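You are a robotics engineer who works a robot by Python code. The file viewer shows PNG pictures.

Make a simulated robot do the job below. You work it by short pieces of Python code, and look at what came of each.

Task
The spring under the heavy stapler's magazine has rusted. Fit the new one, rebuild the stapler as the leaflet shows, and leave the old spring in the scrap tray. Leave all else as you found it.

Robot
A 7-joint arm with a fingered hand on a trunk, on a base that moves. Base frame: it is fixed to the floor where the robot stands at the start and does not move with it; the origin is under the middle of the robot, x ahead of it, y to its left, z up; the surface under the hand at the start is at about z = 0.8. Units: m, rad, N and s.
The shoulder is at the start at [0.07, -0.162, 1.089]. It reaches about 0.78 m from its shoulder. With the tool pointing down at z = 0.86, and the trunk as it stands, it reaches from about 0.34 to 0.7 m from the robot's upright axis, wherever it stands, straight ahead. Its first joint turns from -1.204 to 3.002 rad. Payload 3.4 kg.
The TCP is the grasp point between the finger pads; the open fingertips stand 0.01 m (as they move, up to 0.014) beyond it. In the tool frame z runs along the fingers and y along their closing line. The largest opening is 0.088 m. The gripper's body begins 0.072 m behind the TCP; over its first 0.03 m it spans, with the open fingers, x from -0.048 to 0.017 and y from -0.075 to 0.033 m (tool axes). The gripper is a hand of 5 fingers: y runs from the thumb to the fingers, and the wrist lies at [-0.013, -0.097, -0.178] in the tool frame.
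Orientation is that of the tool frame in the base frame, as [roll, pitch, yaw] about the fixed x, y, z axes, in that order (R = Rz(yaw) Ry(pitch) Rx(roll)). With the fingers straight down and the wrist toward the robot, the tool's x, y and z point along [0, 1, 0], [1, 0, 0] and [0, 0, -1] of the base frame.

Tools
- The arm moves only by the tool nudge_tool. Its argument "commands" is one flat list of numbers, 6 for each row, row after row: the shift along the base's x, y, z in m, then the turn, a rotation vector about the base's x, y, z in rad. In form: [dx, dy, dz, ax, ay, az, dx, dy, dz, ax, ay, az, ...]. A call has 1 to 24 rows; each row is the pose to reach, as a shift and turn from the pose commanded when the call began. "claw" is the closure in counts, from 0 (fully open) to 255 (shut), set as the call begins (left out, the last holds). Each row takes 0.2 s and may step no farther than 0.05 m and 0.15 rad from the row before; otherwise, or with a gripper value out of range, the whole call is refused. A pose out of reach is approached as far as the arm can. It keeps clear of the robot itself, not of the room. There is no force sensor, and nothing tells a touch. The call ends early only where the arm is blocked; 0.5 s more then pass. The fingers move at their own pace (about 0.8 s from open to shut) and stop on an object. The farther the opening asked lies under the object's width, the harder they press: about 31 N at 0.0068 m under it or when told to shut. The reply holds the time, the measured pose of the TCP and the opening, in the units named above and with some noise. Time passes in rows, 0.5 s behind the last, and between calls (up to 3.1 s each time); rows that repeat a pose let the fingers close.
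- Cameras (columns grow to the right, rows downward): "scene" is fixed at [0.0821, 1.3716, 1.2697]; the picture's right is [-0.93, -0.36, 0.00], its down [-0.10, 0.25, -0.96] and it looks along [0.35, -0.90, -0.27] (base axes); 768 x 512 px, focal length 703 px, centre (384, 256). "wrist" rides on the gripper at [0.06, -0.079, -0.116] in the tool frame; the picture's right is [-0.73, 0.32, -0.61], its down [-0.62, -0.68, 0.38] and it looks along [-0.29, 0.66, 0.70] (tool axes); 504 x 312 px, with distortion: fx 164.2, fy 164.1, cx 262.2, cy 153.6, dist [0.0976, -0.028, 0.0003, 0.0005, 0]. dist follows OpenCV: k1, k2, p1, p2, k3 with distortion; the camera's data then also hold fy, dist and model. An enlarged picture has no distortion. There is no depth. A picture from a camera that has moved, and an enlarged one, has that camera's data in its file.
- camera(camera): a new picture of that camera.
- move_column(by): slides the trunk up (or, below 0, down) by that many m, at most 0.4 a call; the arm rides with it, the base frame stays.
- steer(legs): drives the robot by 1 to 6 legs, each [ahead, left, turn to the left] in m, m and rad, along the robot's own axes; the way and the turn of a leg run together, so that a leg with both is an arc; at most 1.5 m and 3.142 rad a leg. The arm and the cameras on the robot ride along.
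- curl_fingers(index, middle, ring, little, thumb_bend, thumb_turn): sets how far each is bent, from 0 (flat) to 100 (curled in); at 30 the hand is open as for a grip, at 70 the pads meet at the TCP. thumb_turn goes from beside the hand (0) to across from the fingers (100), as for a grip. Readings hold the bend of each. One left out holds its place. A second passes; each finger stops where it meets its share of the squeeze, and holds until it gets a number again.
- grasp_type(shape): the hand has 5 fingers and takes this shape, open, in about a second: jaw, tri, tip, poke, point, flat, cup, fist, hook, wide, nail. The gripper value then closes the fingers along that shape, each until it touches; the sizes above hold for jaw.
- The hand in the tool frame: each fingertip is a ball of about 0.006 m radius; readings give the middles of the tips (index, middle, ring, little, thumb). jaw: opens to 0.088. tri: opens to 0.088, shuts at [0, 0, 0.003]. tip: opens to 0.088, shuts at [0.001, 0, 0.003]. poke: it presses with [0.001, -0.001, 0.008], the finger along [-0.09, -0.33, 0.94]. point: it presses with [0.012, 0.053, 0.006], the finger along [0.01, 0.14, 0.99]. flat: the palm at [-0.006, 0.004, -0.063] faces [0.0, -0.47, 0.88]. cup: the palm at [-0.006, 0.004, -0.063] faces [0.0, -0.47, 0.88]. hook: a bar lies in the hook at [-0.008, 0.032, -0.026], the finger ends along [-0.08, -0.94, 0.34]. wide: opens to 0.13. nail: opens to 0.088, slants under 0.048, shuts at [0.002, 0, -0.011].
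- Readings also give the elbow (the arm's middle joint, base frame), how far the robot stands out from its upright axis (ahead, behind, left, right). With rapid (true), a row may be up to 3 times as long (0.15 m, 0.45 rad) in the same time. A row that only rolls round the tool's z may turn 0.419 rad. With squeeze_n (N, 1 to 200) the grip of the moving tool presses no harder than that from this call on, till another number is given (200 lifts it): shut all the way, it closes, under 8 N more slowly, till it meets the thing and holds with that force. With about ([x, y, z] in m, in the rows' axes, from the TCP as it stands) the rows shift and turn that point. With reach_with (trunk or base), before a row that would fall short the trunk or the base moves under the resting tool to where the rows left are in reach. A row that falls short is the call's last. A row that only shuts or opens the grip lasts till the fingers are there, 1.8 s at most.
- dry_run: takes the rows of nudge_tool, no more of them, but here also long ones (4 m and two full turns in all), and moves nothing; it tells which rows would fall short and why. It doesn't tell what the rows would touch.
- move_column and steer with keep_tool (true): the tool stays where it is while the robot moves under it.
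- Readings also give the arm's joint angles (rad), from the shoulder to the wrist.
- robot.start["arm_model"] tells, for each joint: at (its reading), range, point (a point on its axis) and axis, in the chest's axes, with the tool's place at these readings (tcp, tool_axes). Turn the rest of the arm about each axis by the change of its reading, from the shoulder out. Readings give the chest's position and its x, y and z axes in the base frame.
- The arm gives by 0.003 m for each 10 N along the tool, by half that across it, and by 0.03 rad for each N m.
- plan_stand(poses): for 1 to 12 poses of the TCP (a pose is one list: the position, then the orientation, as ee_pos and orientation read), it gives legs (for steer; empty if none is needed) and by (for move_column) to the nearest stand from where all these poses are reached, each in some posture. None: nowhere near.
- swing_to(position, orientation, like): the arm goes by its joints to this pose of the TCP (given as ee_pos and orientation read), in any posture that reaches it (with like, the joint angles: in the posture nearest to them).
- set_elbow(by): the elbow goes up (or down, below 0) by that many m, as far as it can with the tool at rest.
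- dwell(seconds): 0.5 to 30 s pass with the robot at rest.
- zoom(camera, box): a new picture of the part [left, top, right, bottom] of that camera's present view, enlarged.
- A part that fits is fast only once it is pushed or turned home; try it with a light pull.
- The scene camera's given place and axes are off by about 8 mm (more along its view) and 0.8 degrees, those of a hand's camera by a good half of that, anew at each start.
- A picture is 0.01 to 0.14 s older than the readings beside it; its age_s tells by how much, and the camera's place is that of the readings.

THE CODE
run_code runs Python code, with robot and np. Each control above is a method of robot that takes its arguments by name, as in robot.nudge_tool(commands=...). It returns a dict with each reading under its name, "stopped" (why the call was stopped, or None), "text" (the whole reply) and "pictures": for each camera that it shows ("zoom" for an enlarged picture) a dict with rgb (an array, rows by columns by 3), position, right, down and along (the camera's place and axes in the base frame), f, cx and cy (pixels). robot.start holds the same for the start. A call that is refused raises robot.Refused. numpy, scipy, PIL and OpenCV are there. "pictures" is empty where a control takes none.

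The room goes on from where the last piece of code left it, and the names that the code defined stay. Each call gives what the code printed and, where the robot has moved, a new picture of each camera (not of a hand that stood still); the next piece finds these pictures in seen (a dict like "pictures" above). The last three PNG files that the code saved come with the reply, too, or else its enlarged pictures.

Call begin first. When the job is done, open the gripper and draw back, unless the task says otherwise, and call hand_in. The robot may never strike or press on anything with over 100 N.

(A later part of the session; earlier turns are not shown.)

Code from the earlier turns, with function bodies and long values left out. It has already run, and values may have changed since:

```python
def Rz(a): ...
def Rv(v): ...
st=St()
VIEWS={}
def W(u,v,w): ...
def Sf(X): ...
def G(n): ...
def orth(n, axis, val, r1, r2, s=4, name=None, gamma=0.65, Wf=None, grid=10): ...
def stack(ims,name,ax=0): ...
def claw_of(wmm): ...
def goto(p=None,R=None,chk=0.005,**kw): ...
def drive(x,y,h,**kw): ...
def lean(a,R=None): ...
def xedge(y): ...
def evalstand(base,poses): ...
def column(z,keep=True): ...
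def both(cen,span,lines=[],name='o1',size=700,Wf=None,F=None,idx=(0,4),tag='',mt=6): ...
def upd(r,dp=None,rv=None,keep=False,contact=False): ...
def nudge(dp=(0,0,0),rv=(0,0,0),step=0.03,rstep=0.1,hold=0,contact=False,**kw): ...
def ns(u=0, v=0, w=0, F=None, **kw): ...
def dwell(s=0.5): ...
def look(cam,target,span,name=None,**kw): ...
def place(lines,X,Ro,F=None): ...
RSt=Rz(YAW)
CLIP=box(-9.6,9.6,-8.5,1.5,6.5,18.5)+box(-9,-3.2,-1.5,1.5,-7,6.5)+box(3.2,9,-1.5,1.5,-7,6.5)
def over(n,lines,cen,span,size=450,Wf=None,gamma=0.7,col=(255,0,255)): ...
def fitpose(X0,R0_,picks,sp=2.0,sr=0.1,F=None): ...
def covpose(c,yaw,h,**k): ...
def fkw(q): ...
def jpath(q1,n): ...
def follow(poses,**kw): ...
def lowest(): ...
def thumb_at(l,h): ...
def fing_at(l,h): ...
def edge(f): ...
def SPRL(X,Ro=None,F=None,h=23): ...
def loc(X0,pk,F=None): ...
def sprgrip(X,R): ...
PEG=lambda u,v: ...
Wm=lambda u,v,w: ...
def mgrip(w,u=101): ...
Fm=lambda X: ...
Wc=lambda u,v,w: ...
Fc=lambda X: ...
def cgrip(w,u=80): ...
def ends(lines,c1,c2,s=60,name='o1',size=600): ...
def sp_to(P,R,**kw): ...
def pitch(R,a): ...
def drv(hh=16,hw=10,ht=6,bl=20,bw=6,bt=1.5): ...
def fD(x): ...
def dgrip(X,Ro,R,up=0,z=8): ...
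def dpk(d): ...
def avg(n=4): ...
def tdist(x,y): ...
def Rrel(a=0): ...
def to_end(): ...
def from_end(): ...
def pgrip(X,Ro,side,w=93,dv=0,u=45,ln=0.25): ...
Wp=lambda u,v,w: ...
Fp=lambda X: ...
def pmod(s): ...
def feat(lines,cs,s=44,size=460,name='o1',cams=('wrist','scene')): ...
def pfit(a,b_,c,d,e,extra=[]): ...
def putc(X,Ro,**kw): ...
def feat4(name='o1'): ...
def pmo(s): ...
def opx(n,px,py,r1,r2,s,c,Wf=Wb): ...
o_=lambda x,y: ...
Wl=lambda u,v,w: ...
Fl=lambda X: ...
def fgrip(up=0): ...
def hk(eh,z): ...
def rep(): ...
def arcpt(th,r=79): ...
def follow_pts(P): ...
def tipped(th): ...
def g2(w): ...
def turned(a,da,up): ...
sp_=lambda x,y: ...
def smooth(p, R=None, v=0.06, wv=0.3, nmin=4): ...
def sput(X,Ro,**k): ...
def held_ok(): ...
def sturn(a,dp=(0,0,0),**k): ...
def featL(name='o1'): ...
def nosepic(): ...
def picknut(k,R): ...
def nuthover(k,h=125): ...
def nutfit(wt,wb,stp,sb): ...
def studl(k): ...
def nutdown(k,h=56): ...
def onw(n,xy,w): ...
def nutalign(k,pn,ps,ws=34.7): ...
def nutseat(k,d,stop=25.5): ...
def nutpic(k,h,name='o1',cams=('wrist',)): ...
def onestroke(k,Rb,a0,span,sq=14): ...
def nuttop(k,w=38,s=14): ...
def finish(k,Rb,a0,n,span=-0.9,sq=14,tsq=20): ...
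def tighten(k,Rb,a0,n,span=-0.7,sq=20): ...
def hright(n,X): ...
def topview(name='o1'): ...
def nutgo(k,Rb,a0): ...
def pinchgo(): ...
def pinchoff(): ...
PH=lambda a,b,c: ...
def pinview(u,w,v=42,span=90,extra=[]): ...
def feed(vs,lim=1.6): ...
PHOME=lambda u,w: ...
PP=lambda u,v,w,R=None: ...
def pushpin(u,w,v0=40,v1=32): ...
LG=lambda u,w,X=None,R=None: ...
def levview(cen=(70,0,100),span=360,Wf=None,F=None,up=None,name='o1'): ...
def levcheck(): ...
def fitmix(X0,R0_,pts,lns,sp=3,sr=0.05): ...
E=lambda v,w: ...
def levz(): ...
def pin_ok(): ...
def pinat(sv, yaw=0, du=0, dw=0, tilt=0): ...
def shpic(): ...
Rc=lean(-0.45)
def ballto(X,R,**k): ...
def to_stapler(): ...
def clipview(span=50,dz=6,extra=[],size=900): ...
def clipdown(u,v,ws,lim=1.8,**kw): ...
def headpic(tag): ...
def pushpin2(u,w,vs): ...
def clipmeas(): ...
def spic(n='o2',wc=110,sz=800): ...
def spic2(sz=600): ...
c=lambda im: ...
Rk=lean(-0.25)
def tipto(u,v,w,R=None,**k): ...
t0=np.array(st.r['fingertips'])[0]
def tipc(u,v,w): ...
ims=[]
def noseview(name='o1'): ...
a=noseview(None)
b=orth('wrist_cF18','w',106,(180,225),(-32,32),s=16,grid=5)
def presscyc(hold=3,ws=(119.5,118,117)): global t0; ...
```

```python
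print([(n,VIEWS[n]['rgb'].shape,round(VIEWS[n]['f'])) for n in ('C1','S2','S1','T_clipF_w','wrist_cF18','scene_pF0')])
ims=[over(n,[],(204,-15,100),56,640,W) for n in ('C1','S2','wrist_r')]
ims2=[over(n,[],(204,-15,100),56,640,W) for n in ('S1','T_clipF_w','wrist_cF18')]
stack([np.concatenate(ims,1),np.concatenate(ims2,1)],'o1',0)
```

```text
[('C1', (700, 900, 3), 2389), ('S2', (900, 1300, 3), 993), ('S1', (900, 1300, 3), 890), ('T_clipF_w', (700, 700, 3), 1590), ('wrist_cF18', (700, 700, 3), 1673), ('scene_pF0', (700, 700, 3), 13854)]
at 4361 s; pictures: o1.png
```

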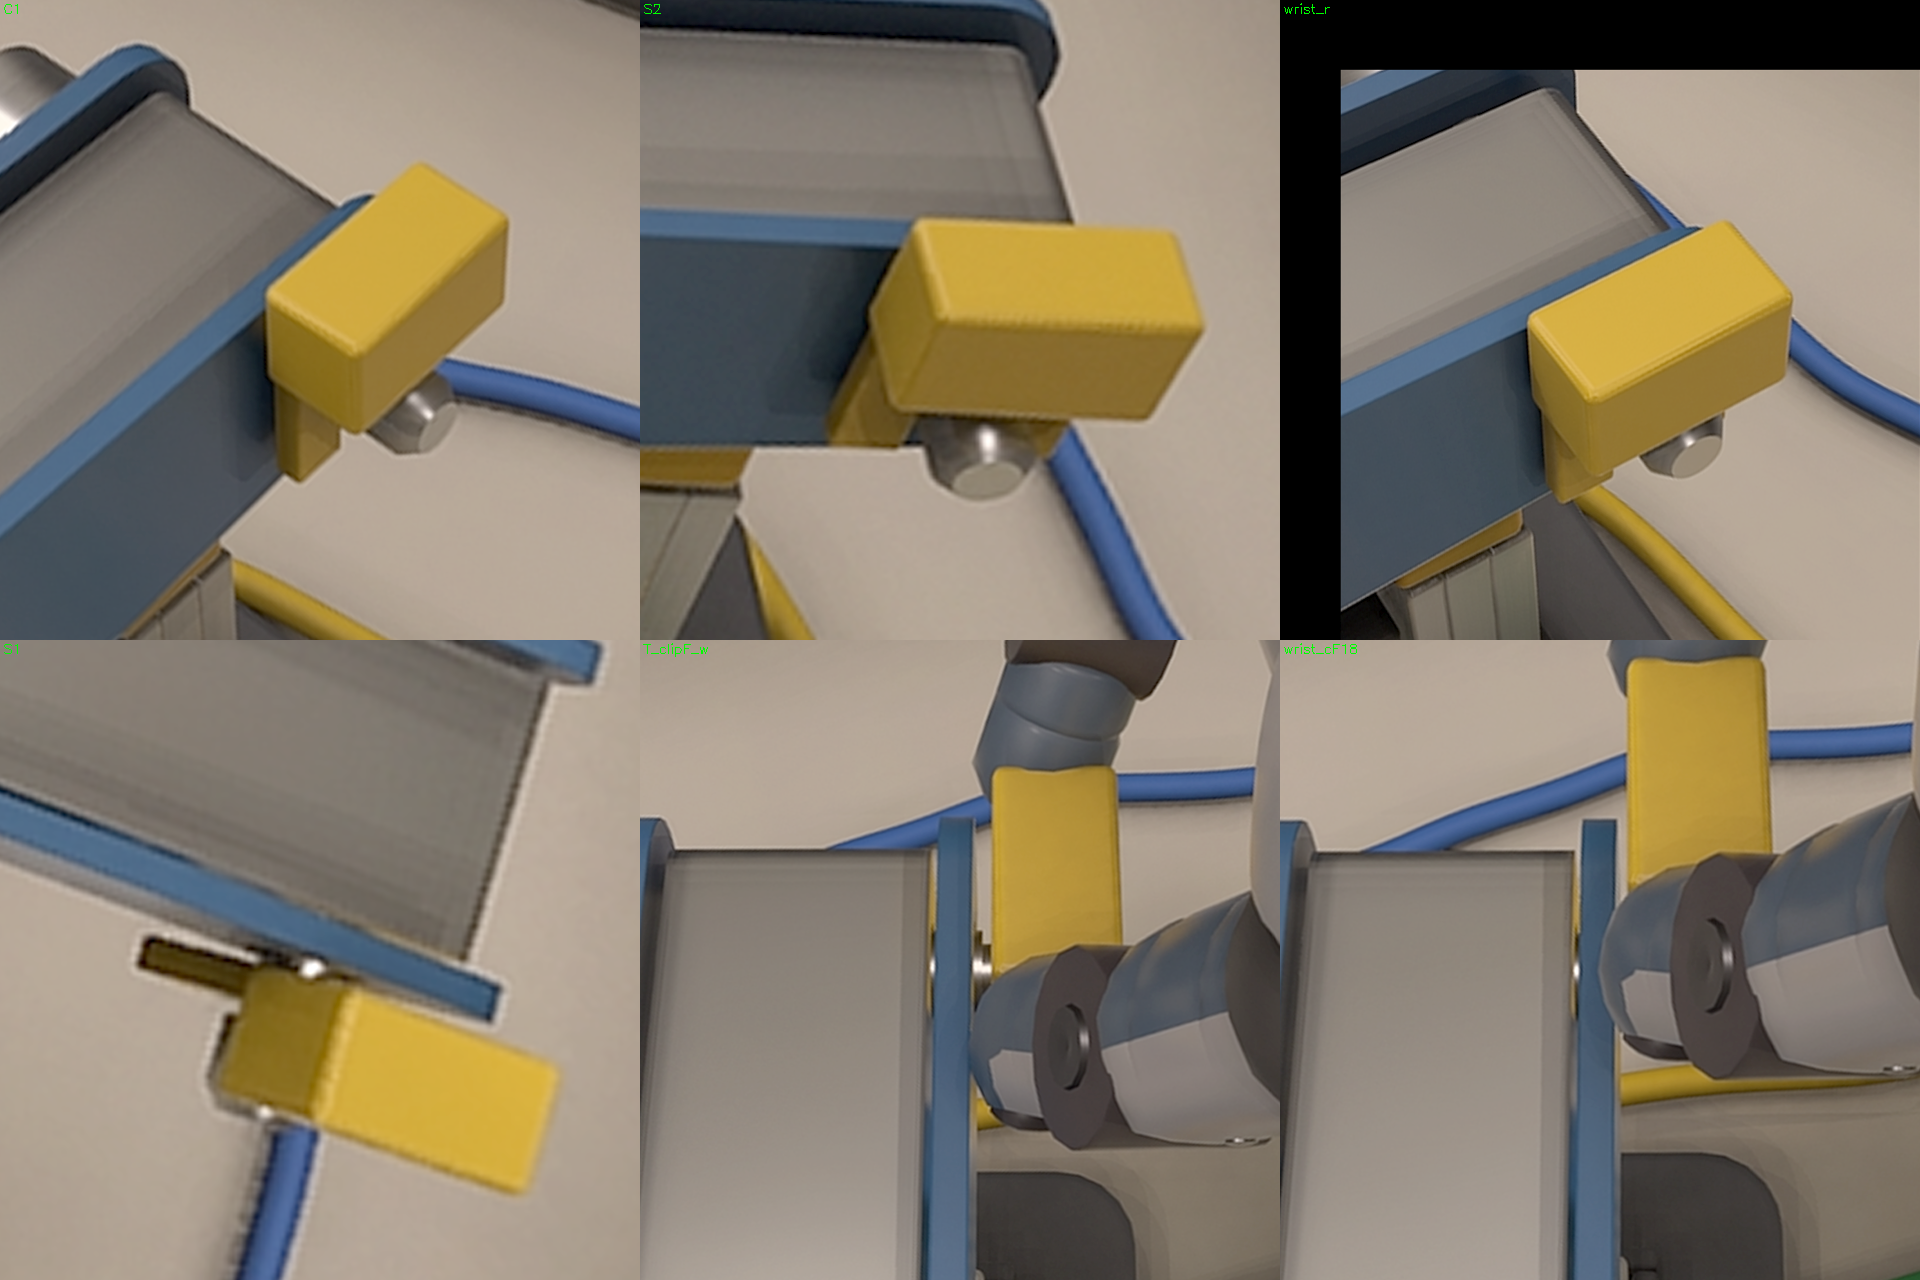

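```python
def spic3(sz=600):
    look('scene',W(207,-5,103),0.056,'scene_k',w=sz,h=sz,savef=False,maxt=8); return over('scene_k',place(CLIP,W(204.2,-19.2,97),RSt)[:12],(207,-5,103),54,sz,W)
goto(W(204.2,-22.0,124)-Rk@t0,Rk,step=0.005,hold=1)
ims=[over('SC1',place(CLIP,W(204.2,-19.2,97),RSt)[:12],(207,-5,103),54,600,W),spic3()]
for w in (119.5,118,117,116.5): tipc(204.2,-22.0,w)
ims.append(spic3())
for k in range(3):
    upd(robot.dwell(seconds=15),contact=True,dp=np.zeros(3)); ims.append(spic3()); print((st.dev@RSt*1000).round(1))
stack([np.concatenate(ims[:3],1),np.concatenate(ims[3:],1)],'o1',0)
```

```text
119.5 [-0.5  0.9 -0.1] [ 1.2 -1.1  1.8]
118 [ 0.2  0.2 -1. ] [ 1.2 -1.1  1.8]
117 [-1.5  0.2  0.3] [ 1.2 -1.1  1.8]
116.5 [-0.8  1.1  1.7] [2.1 0.2 2.2]
[-0.3 -0.2 -0. ]
[-0.2 -0.3 -0. ]
[-0.2 -0.3 -0. ]
at 4411 s; pictures: scene, wrist, o1.png
```

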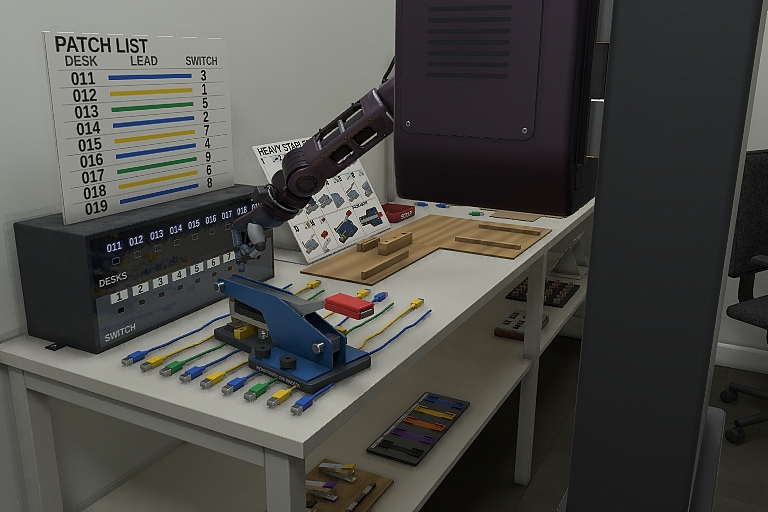

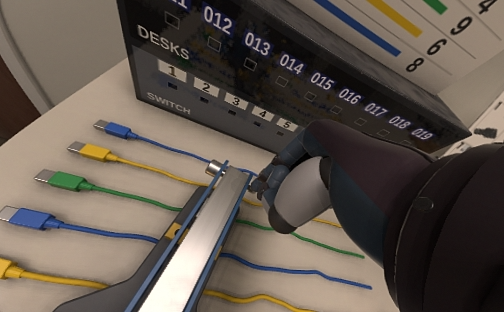

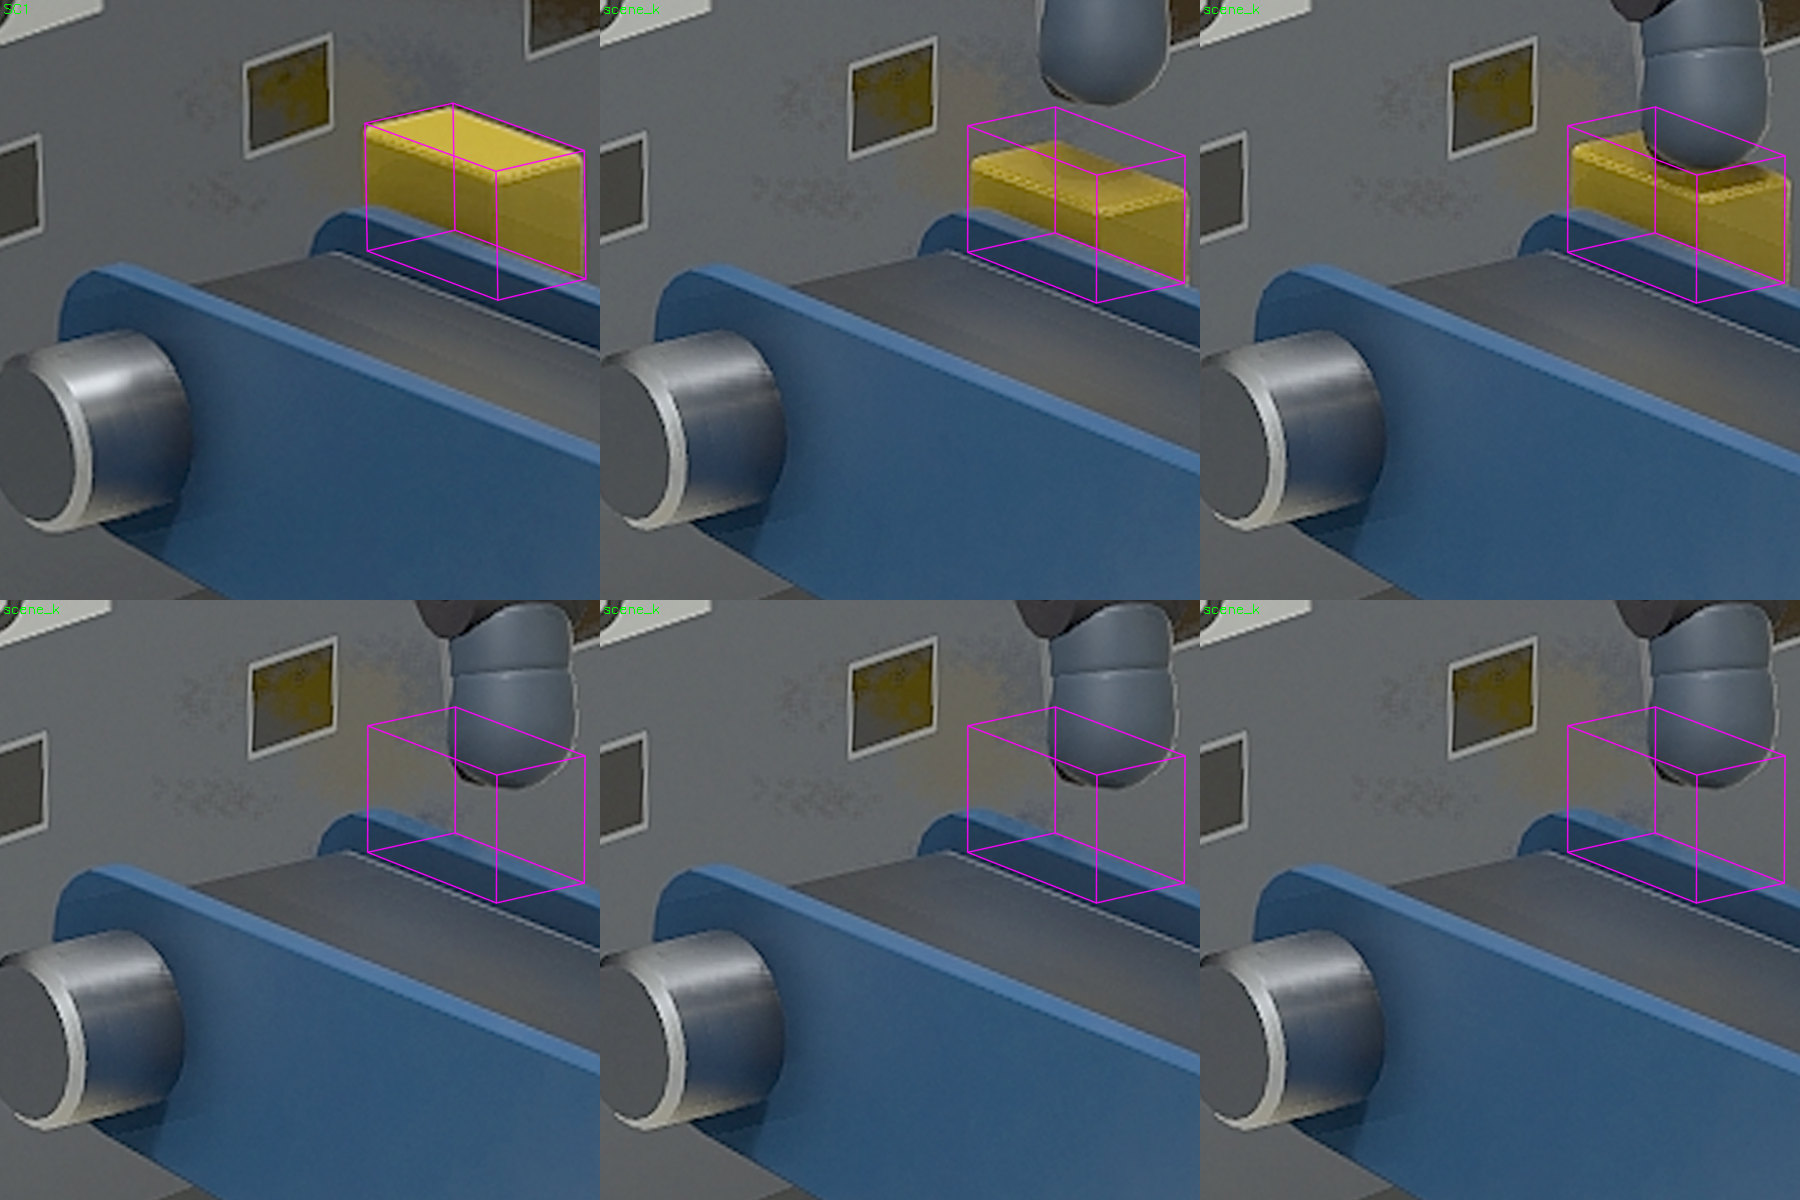

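```python
nudge(hold=1); ns(0,-10,30,step=0.01)
goto(PP(200,-70,190,Rc),Rc); print(st.q)
look('wrist',W(190,-40,20),0.3,'wrist_w',w=1000,h=1000,maxt=10,savef=False)
look('scene',W(170,-30,30),0.35,'scene_w',w=1000,h=1000,savef=False)
stack([over('wrist_w',[],(190,-40,20),290,950,W),over('scene_w',[],(170,-30,30),340,950,W)],'o1',1)
```

```text
[ 1.372  1.094 -1.845  1.248  1.916 -0.36   0.297]
at 4413 s; pictures: scene, wrist, o1.png
```

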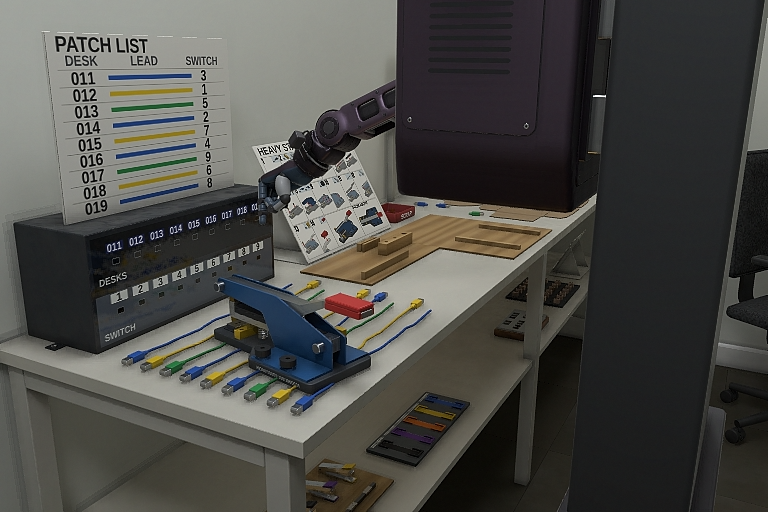

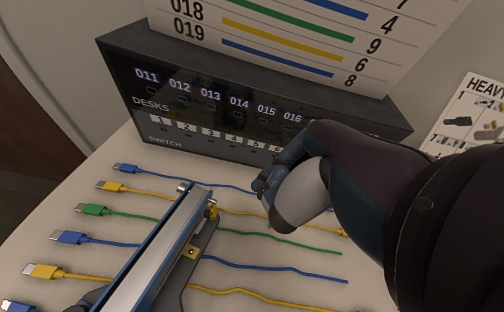

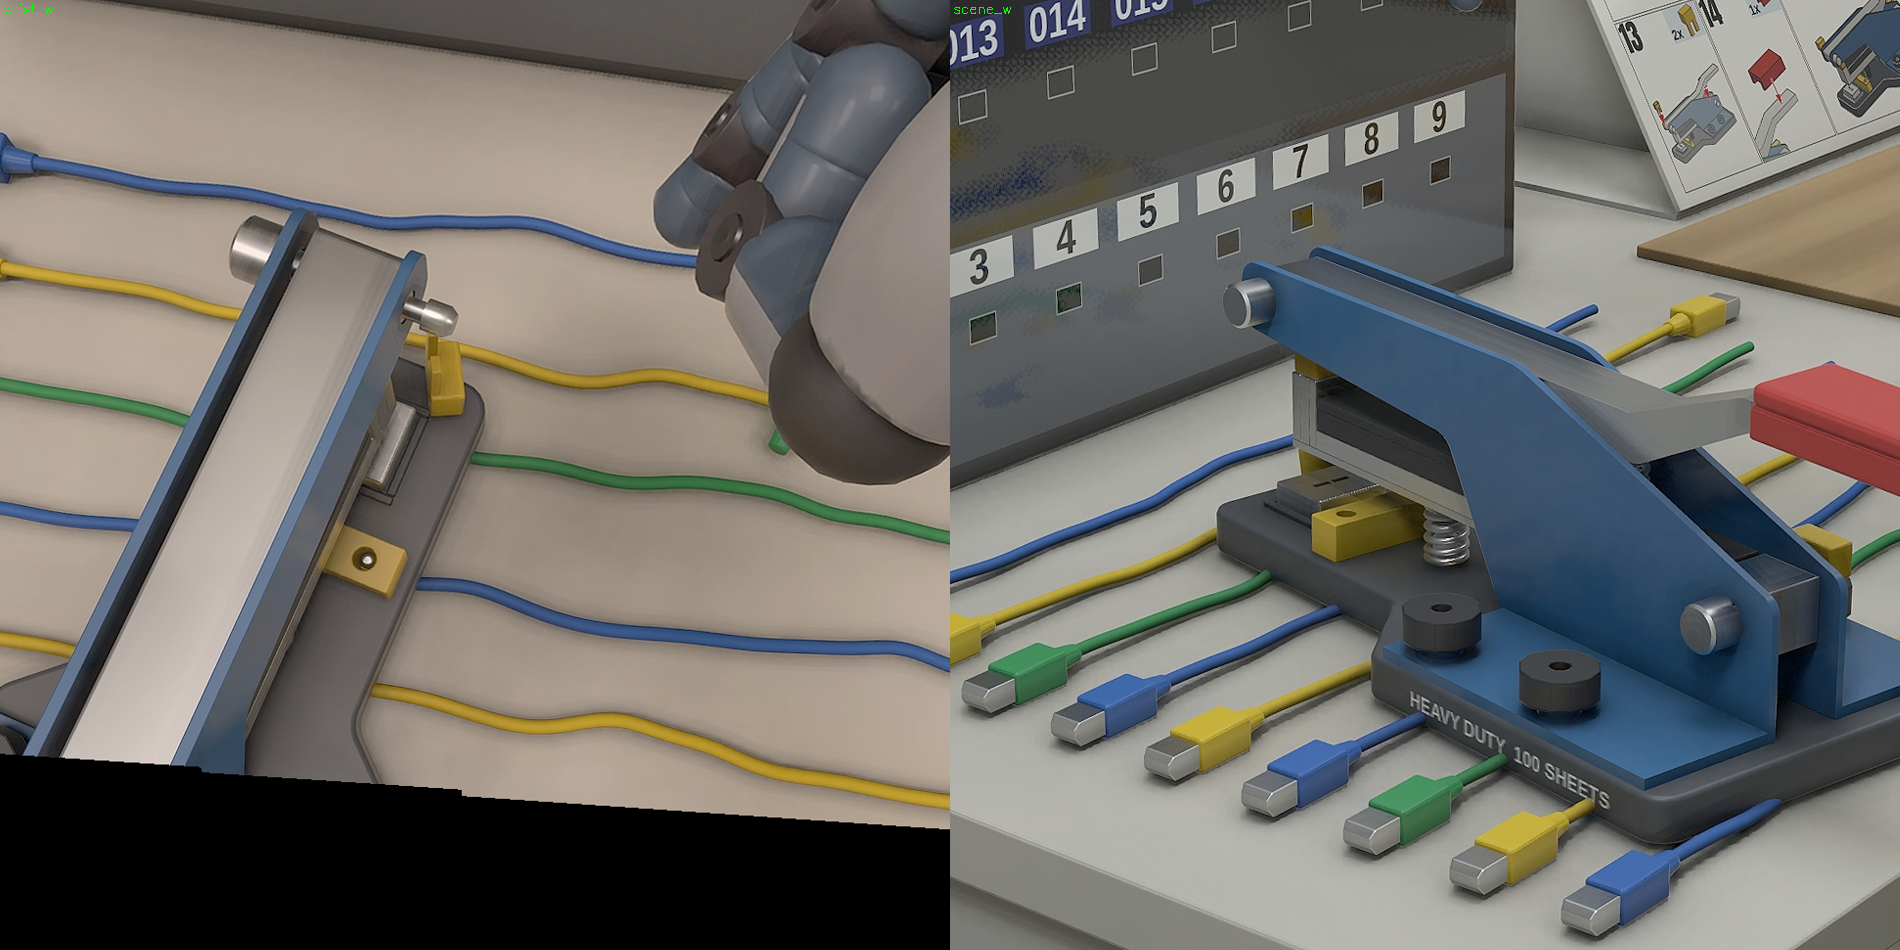

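```python
upd(robot.grasp_type(shape='tip'),keep=True); nudge(claw=claw_of(30),hold=2)
goto(PP(215,-95,110,lean(-0.45)),lean(-0.45),step=0.015,hold=1); print(st.q)
V=look('wrist',W(190,-20,30),0.08,'D1',w=1000,h=1000,maxt=10,savef=False); print(Sf(V['position']))
goto(PP(230,-45,150,lean(-0.45)),lean(-0.45),step=0.015,hold=1); print(st.q)
V=look('wrist',W(190,-20,30),0.08,'D2',w=1000,h=1000,maxt=10,savef=False); print(Sf(V['position']))
V=look('scene',W(190,-20,30),0.08,'D3',w=800,h=800,maxt=10,savef=False)
stack([over('D1',[],(190,-20,30),76,950,W),over('D2',[],(190,-20,30),76,950,W)],'o1',1)
stack([over('D3',[],(190,-20,30),76,800,W),orth('D2','w',20,(150,225),(-50,10),s=12)],'o2',1)
```

```text
[ 0.99   0.888 -1.428  0.764  2.265 -0.483 -0.312]
[133.1876 -94.886  246.6045]
[ 1.236  0.902 -1.749  0.972  2.114 -0.37   0.072]
[149.542  -43.6891 289.5986]
at 4419 s; pictures: scene, wrist, o1.png, o2.png
```

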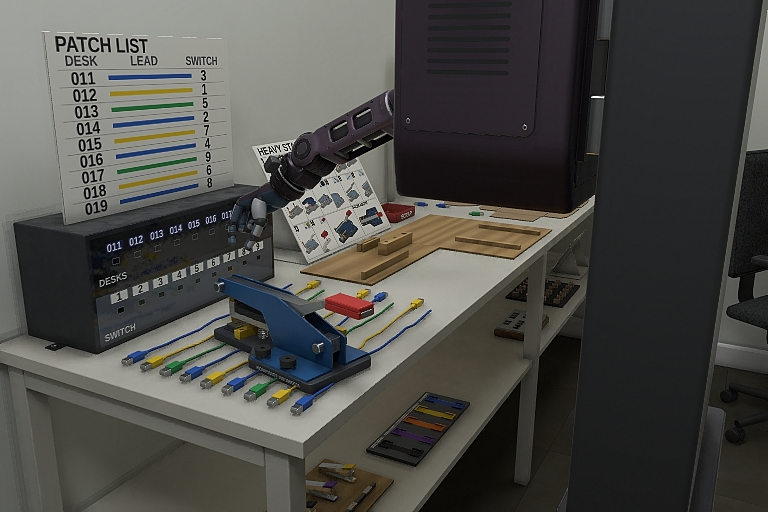

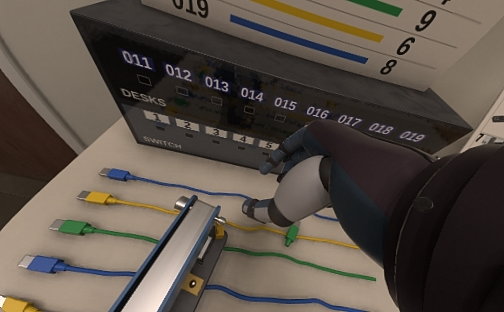

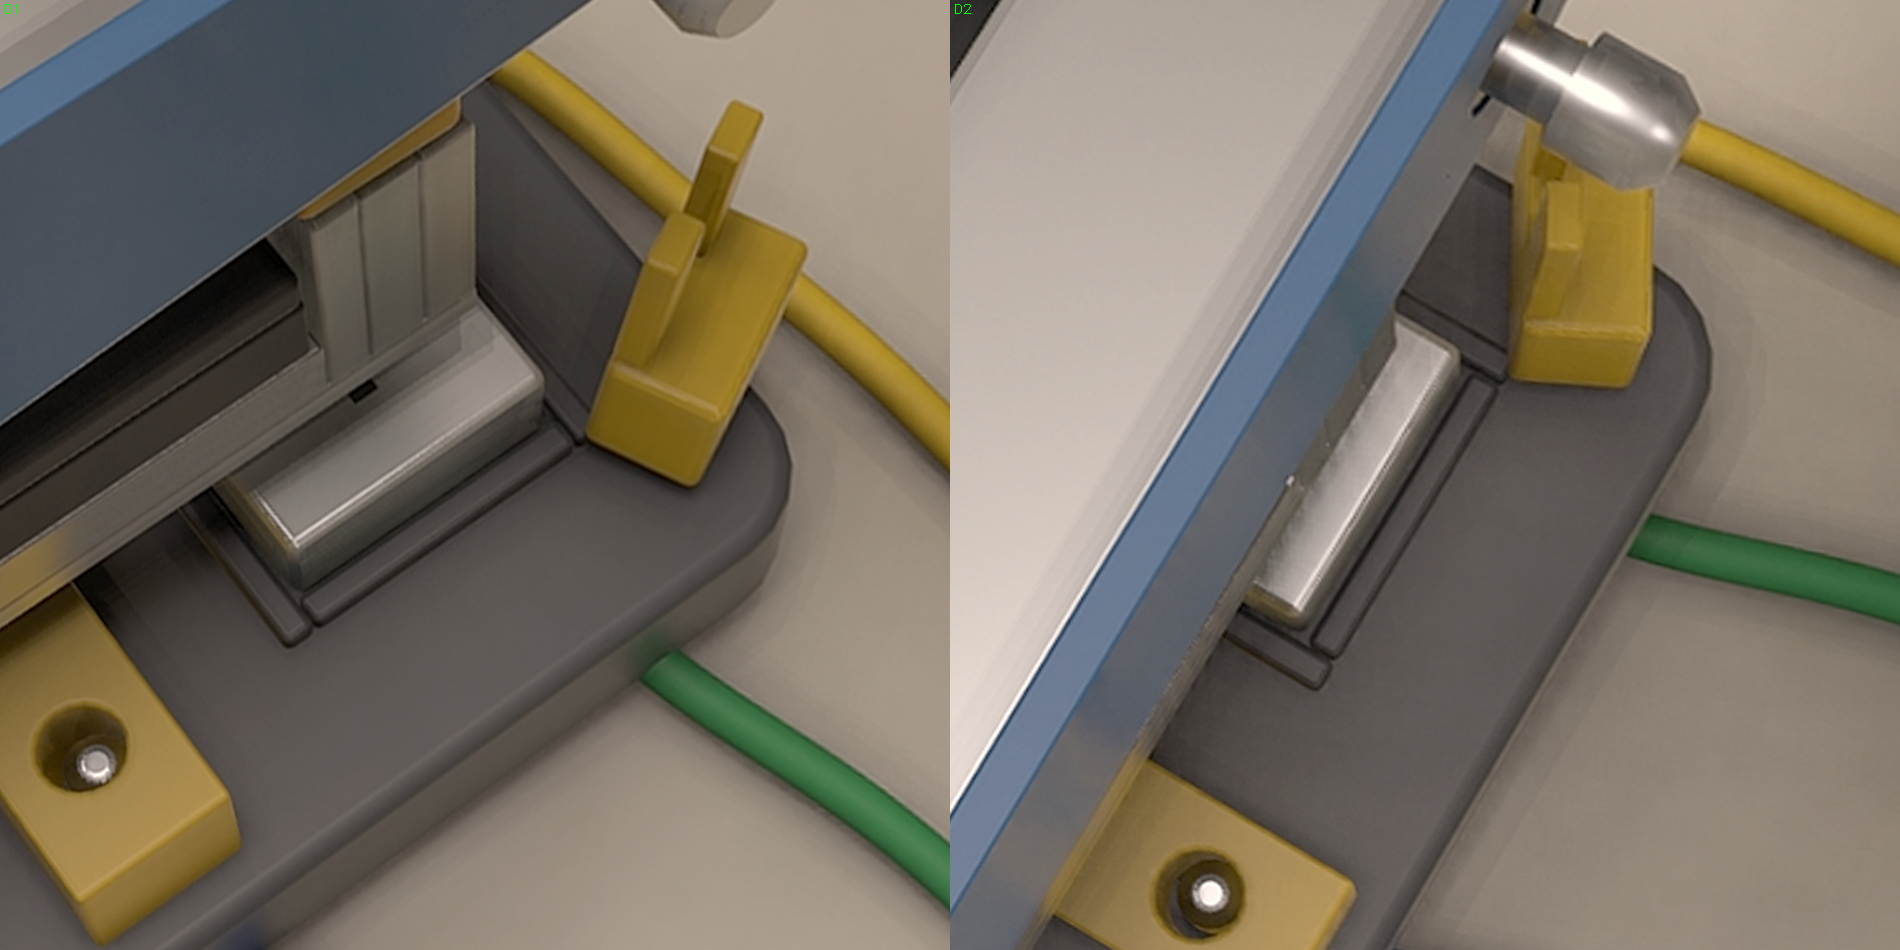

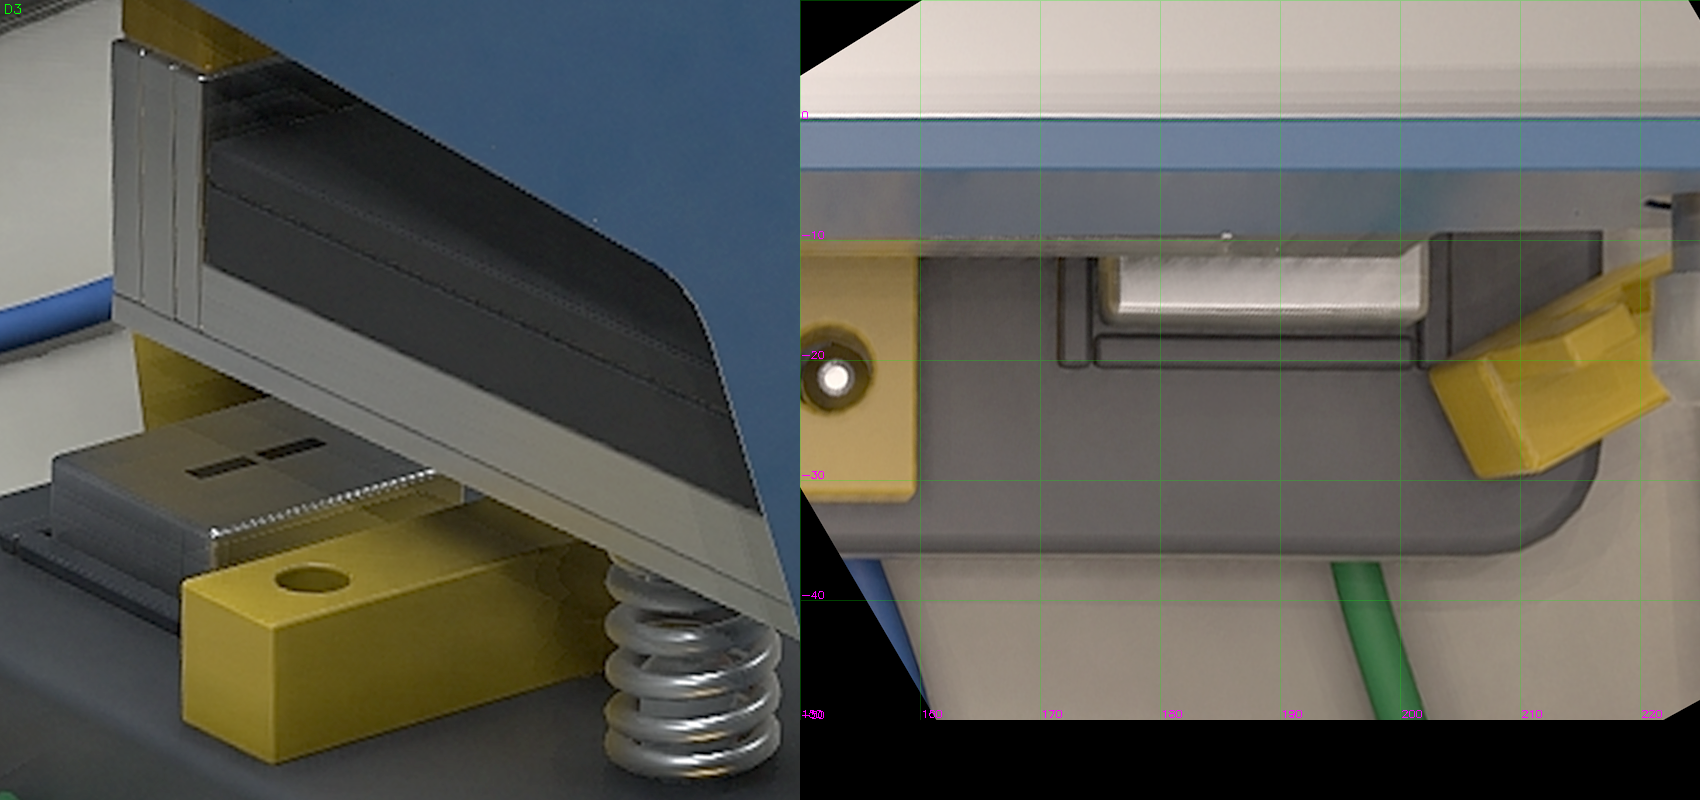

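```python
VIEWS['D2b']=look('wrist',W(204,-18,97),0.04,'D2b',w=900,h=900,maxt=12,savef=False)
goto(PP(235,-18.5,140,Rc),Rc,step=0.012,hold=2)
V=look('wrist',W(204,-3,100),0.08,'wrist_f',w=1400,h=1400,maxt=12,savef=False); print('cam',Sf(V['position']).round(1))
a=orth('wrist_f','w',97,(185,225),(-32,32),s=16,grid=5)
b=orth('T_clipF_w','w',97,(185,225),(-32,32),s=16,grid=5)
stack([a,b,over('D2b',[],(204,-18,97),38,640,W)],'o1',1)
```

```text
cam [154.1 -16.2 278.7]
at 4420 s; pictures: scene, wrist, o1.png
```

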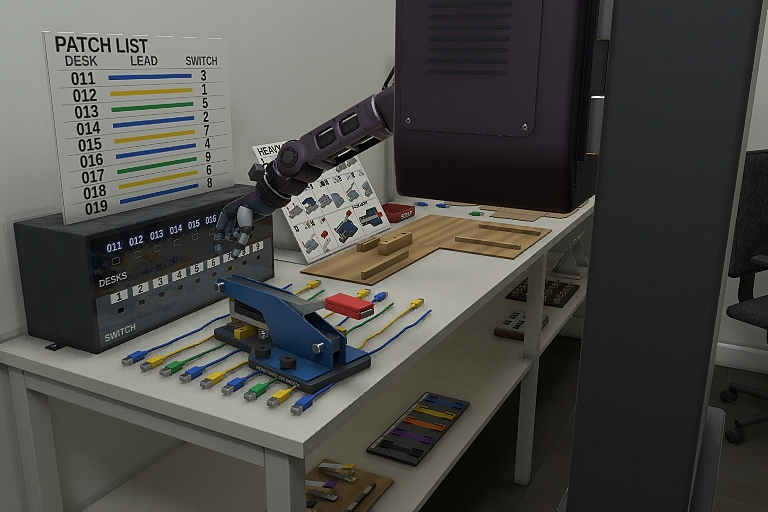

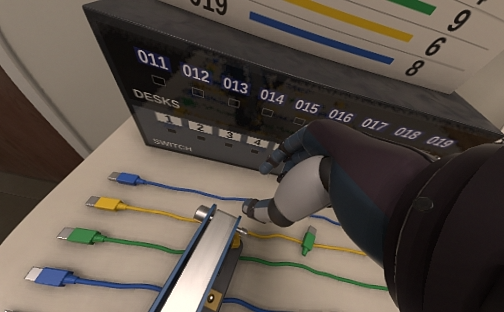

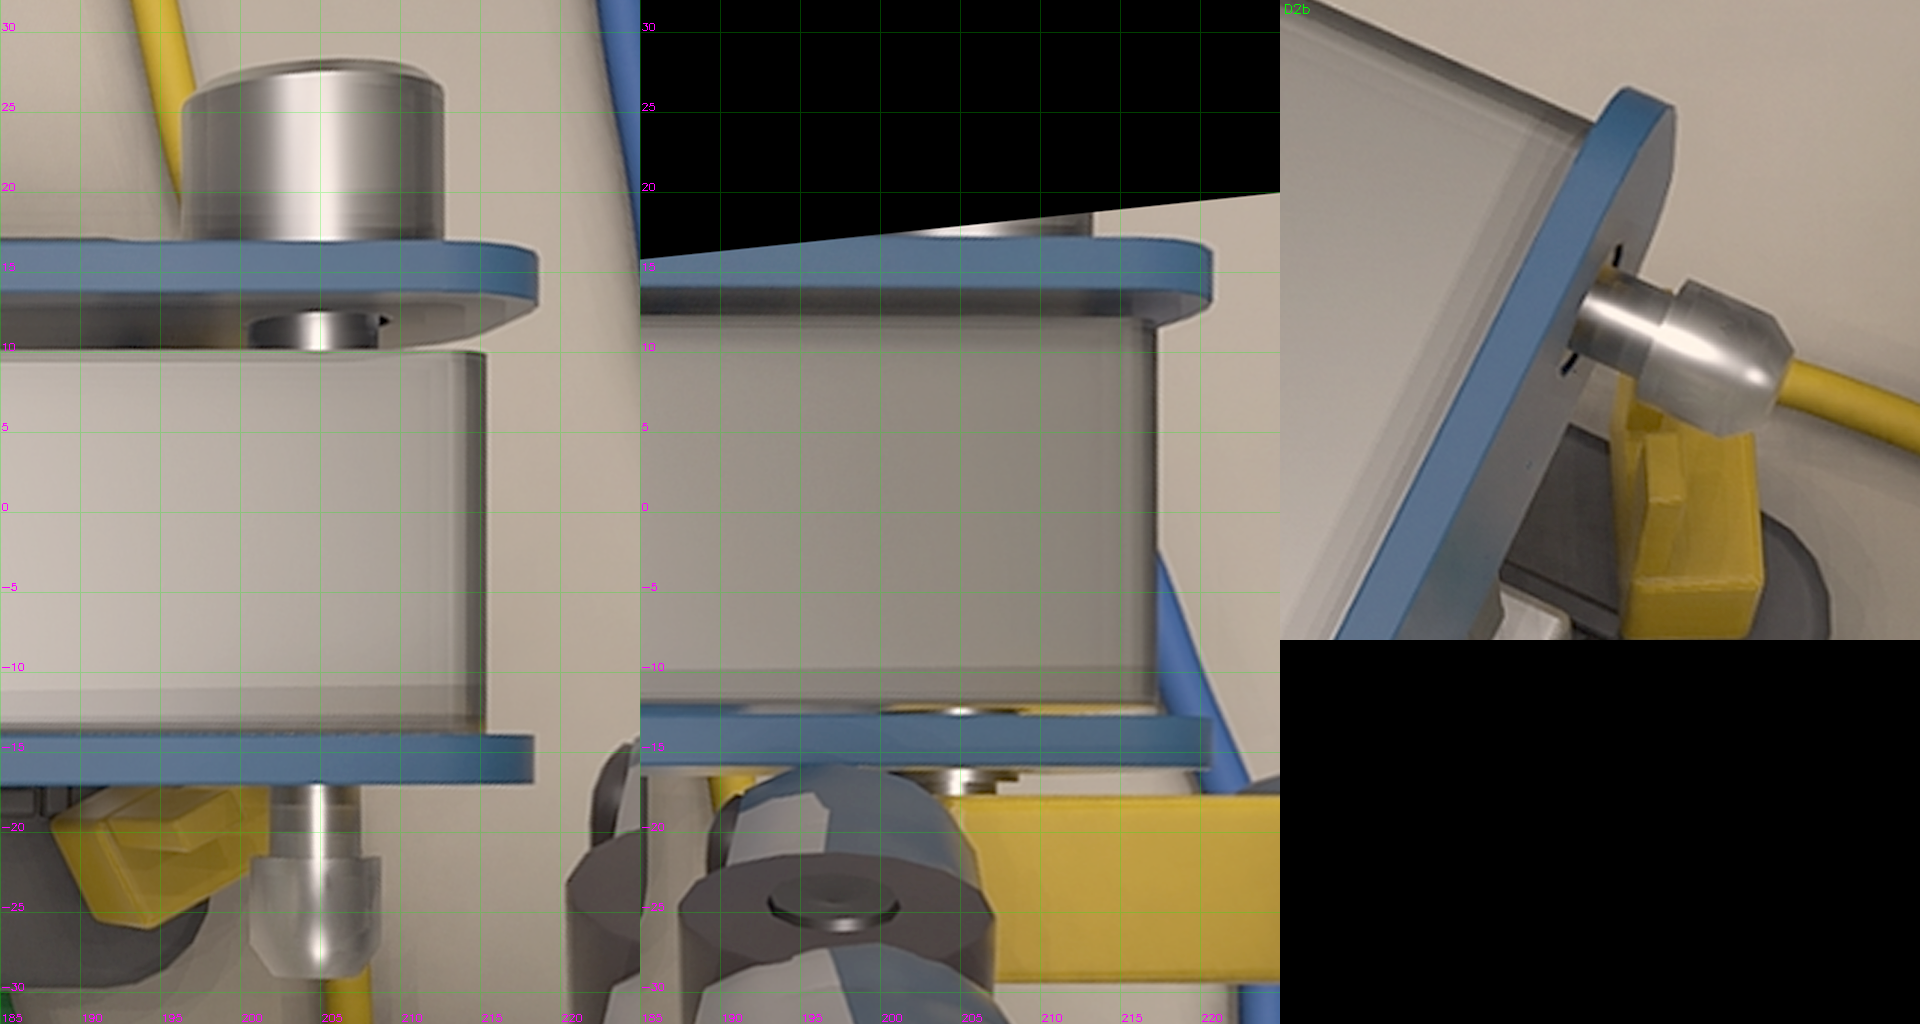

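```python
Ro0=RSt@Rz(np.radians(25))@Rv([0,np.pi,0]); X0=W(212,-18,38.5)
Xd,Rd=fitpose(X0,Ro0,[((9.6,1.5,18.5),'D1',(585,440)),((9.6,-8.5,18.5),'D1',(697,490)),((9.6,-8.5,6.5),'D1',(722,418)),((-9.6,-8.5,6.5),'D1',(810,243)),
  ((9.6,1.5,18.5),'D2',(559,382)),((9.6,-8.5,18.5),'D2',(683,389)),((9.6,-8.5,6.5),'D2',(703,333)),((9.6,1.5,6.5),'D2',(569,323))],sp=5,sr=0.05)
print(Sf(Xd), (RSt.T@Rd).round(3)); hc=Xd+Rd@np.array([0,-0.0035,0.0125]); print('head centre',Sf(hc))
stack([over(n,place(CLIP,Xd,Rd),(210,-20,30),50,700,W) for n in ('D1','D2')],'o1',1)
yw=np.arctan2(-(RSt.T@Rd)[1,0],-(RSt.T@Rd)[0,0]); print('yaw',np.degrees(yw))
for a in (-0.55,-0.65,-0.75):
    R=Rz(yw)@lean(a)
    for b in [(0.155,0.75,-0.13,1.30),(0.155,0.75,-0.13,1.2),(0.16,0.70,0.0,1.2),(0.16,0.66,0.0,1.2),(0.16,0.70,-0.13,1.18)]:
        print(a,b,evalstand(b,[(hc,R),(hc-R[:,2]*0.06,R),(W(200,-90,160),R)]))
print(xedge(0.66),xedge(0.70))
```

```text
shift [1.05 0.28 2.38] rot deg [-1.29  9.74  2.81] res mm [ 0.41  0.07  0.28  0.09  0.49 -0.21  0.42 -0.29 -0.26  0.1  -0.51  0.11 -0.62  0.24 -0.    0.43]
[213.0453 -17.7177  40.884 ] [[-0.871 -0.462 -0.169]
 [-0.464  0.885 -0.027]
 [ 0.161  0.055 -0.985]]
head centre [212.5557 -21.1487  28.3745]
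yaw 28.07272894460195
-0.55 (0.155, 0.75, -0.13, 1.3) [-5.01, -4.6, -1.23]
-0.55 (0.155, 0.75, -0.13, 1.2) [-1.14, -1.47, 0.2]
-0.55 (0.16, 0.7, 0.0, 1.2) [0.48, 0.41, 0.38]
-0.55 (0.16, 0.66, 0.0, 1.2) [0.58, 0.51, 0.47]
-0.55 (0.16, 0.7, -0.13, 1.18) [0.44, 0.39, 0.36]
-0.65 (0.155, 0.75, -0.13, 1.3) [-6.19, -6.18, -2.42]
-0.65 (0.155, 0.75, -0.13, 1.2) [-2.27, -2.96, -0.22]
-0.65 (0.16, 0.7, 0.0, 1.2) [0.32, 0.21, 0.31]
-0.65 (0.16, 0.66, 0.0, 1.2) [0.49, 0.41, 0.41]
-0.65 (0.16, 0.7, -0.13, 1.18) [0.26, 0.11, 0.29]
-0.75 (0.155, 0.75, -0.13, 1.3) [-7.37, -7.76, -3.58]
-0.75 (0.155, 0.75, -0.13, 1.2) [-3.4, -4.43, -1.26]
-0.75 (0.16, 0.7, 0.0, 1.2) [0.01, -0.71, 0.23]
-0.75 (0.16, 0.66, 0.0, 1.2) [0.4, 0.3, 0.34]
-0.75 (0.16, 0.7, -0.13, 1.18) [-0.14, -1.03, 0.21]
0.441 0.446084
at 4420 s; pictures: o1.png
```

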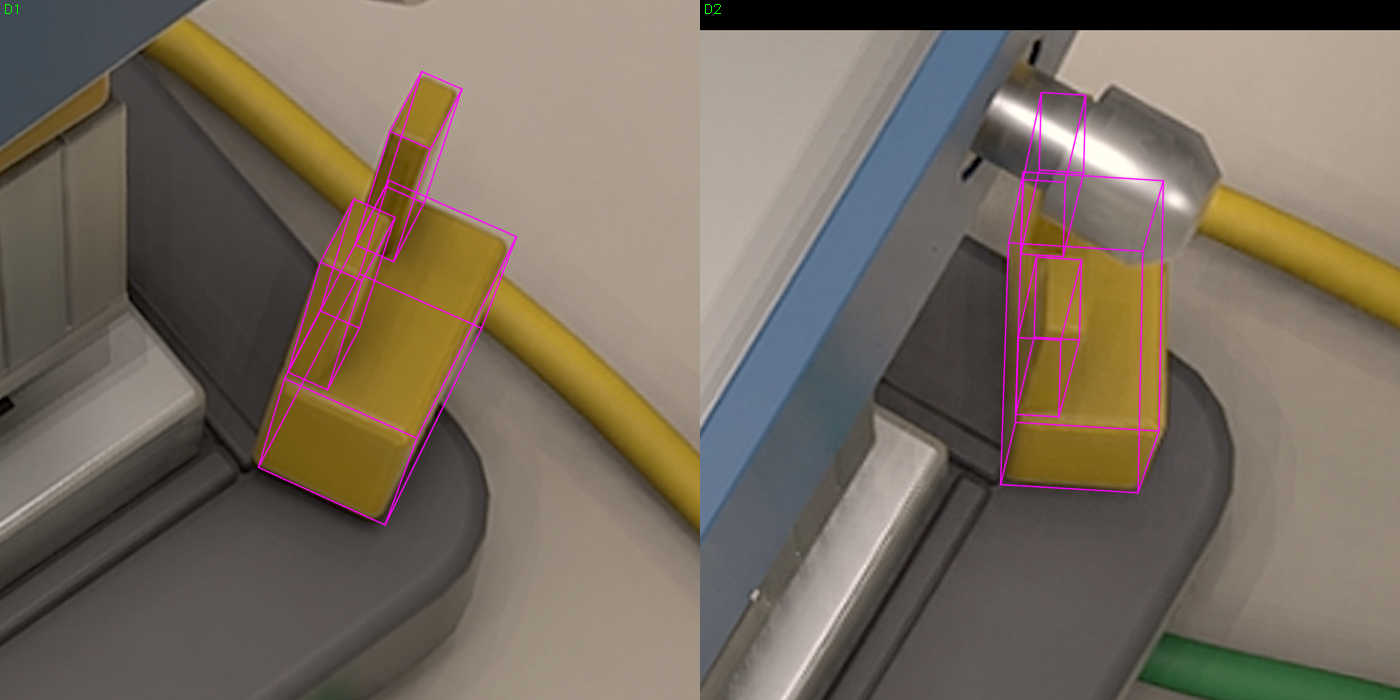

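```python
Ff=Rd@Rv([0,np.pi,0]); Rp=Ff@RSt.T@lean(-0.6)
goto(PP(200,-90,165,Rc),Rc,step=0.015)
drive(0.15,0.66,0.0,keep_tool=True); column(1.21); print(st.r['robot x, y, heading'],st.q)
goto(W(215,-95,140),Rp,rstep=0.06); print(st.q)
nudge(claw=claw_of(30),squeeze_n=9,hold=1)
ballto(hc-Rp[:,2]*0.07,Rp,step=0.012); print(st.q); ballto(hc-Rp[:,2]*0.025,Rp,step=0.008,hold=2); print(st.q)
both(tuple(Sf(hc)+[0,-5,8]),80,place(CLIP,Xd,Rd),size=900,mt=10)
```

```text
[0.1484, 0.6573, -0.002] [ 1.679  1.332 -2.011  1.676  1.309 -0.483  1.019]
[ 1.318  1.018 -1.653  0.84   2.482 -1.031 -0.408]
[ 1.196  0.661 -1.518  0.255  2.494 -1.182 -0.6  ]
[ 1.11   0.754 -1.506  0.559  2.47  -0.976 -0.52 ]
at 4432 s; pictures: scene, wrist, o1.png
```

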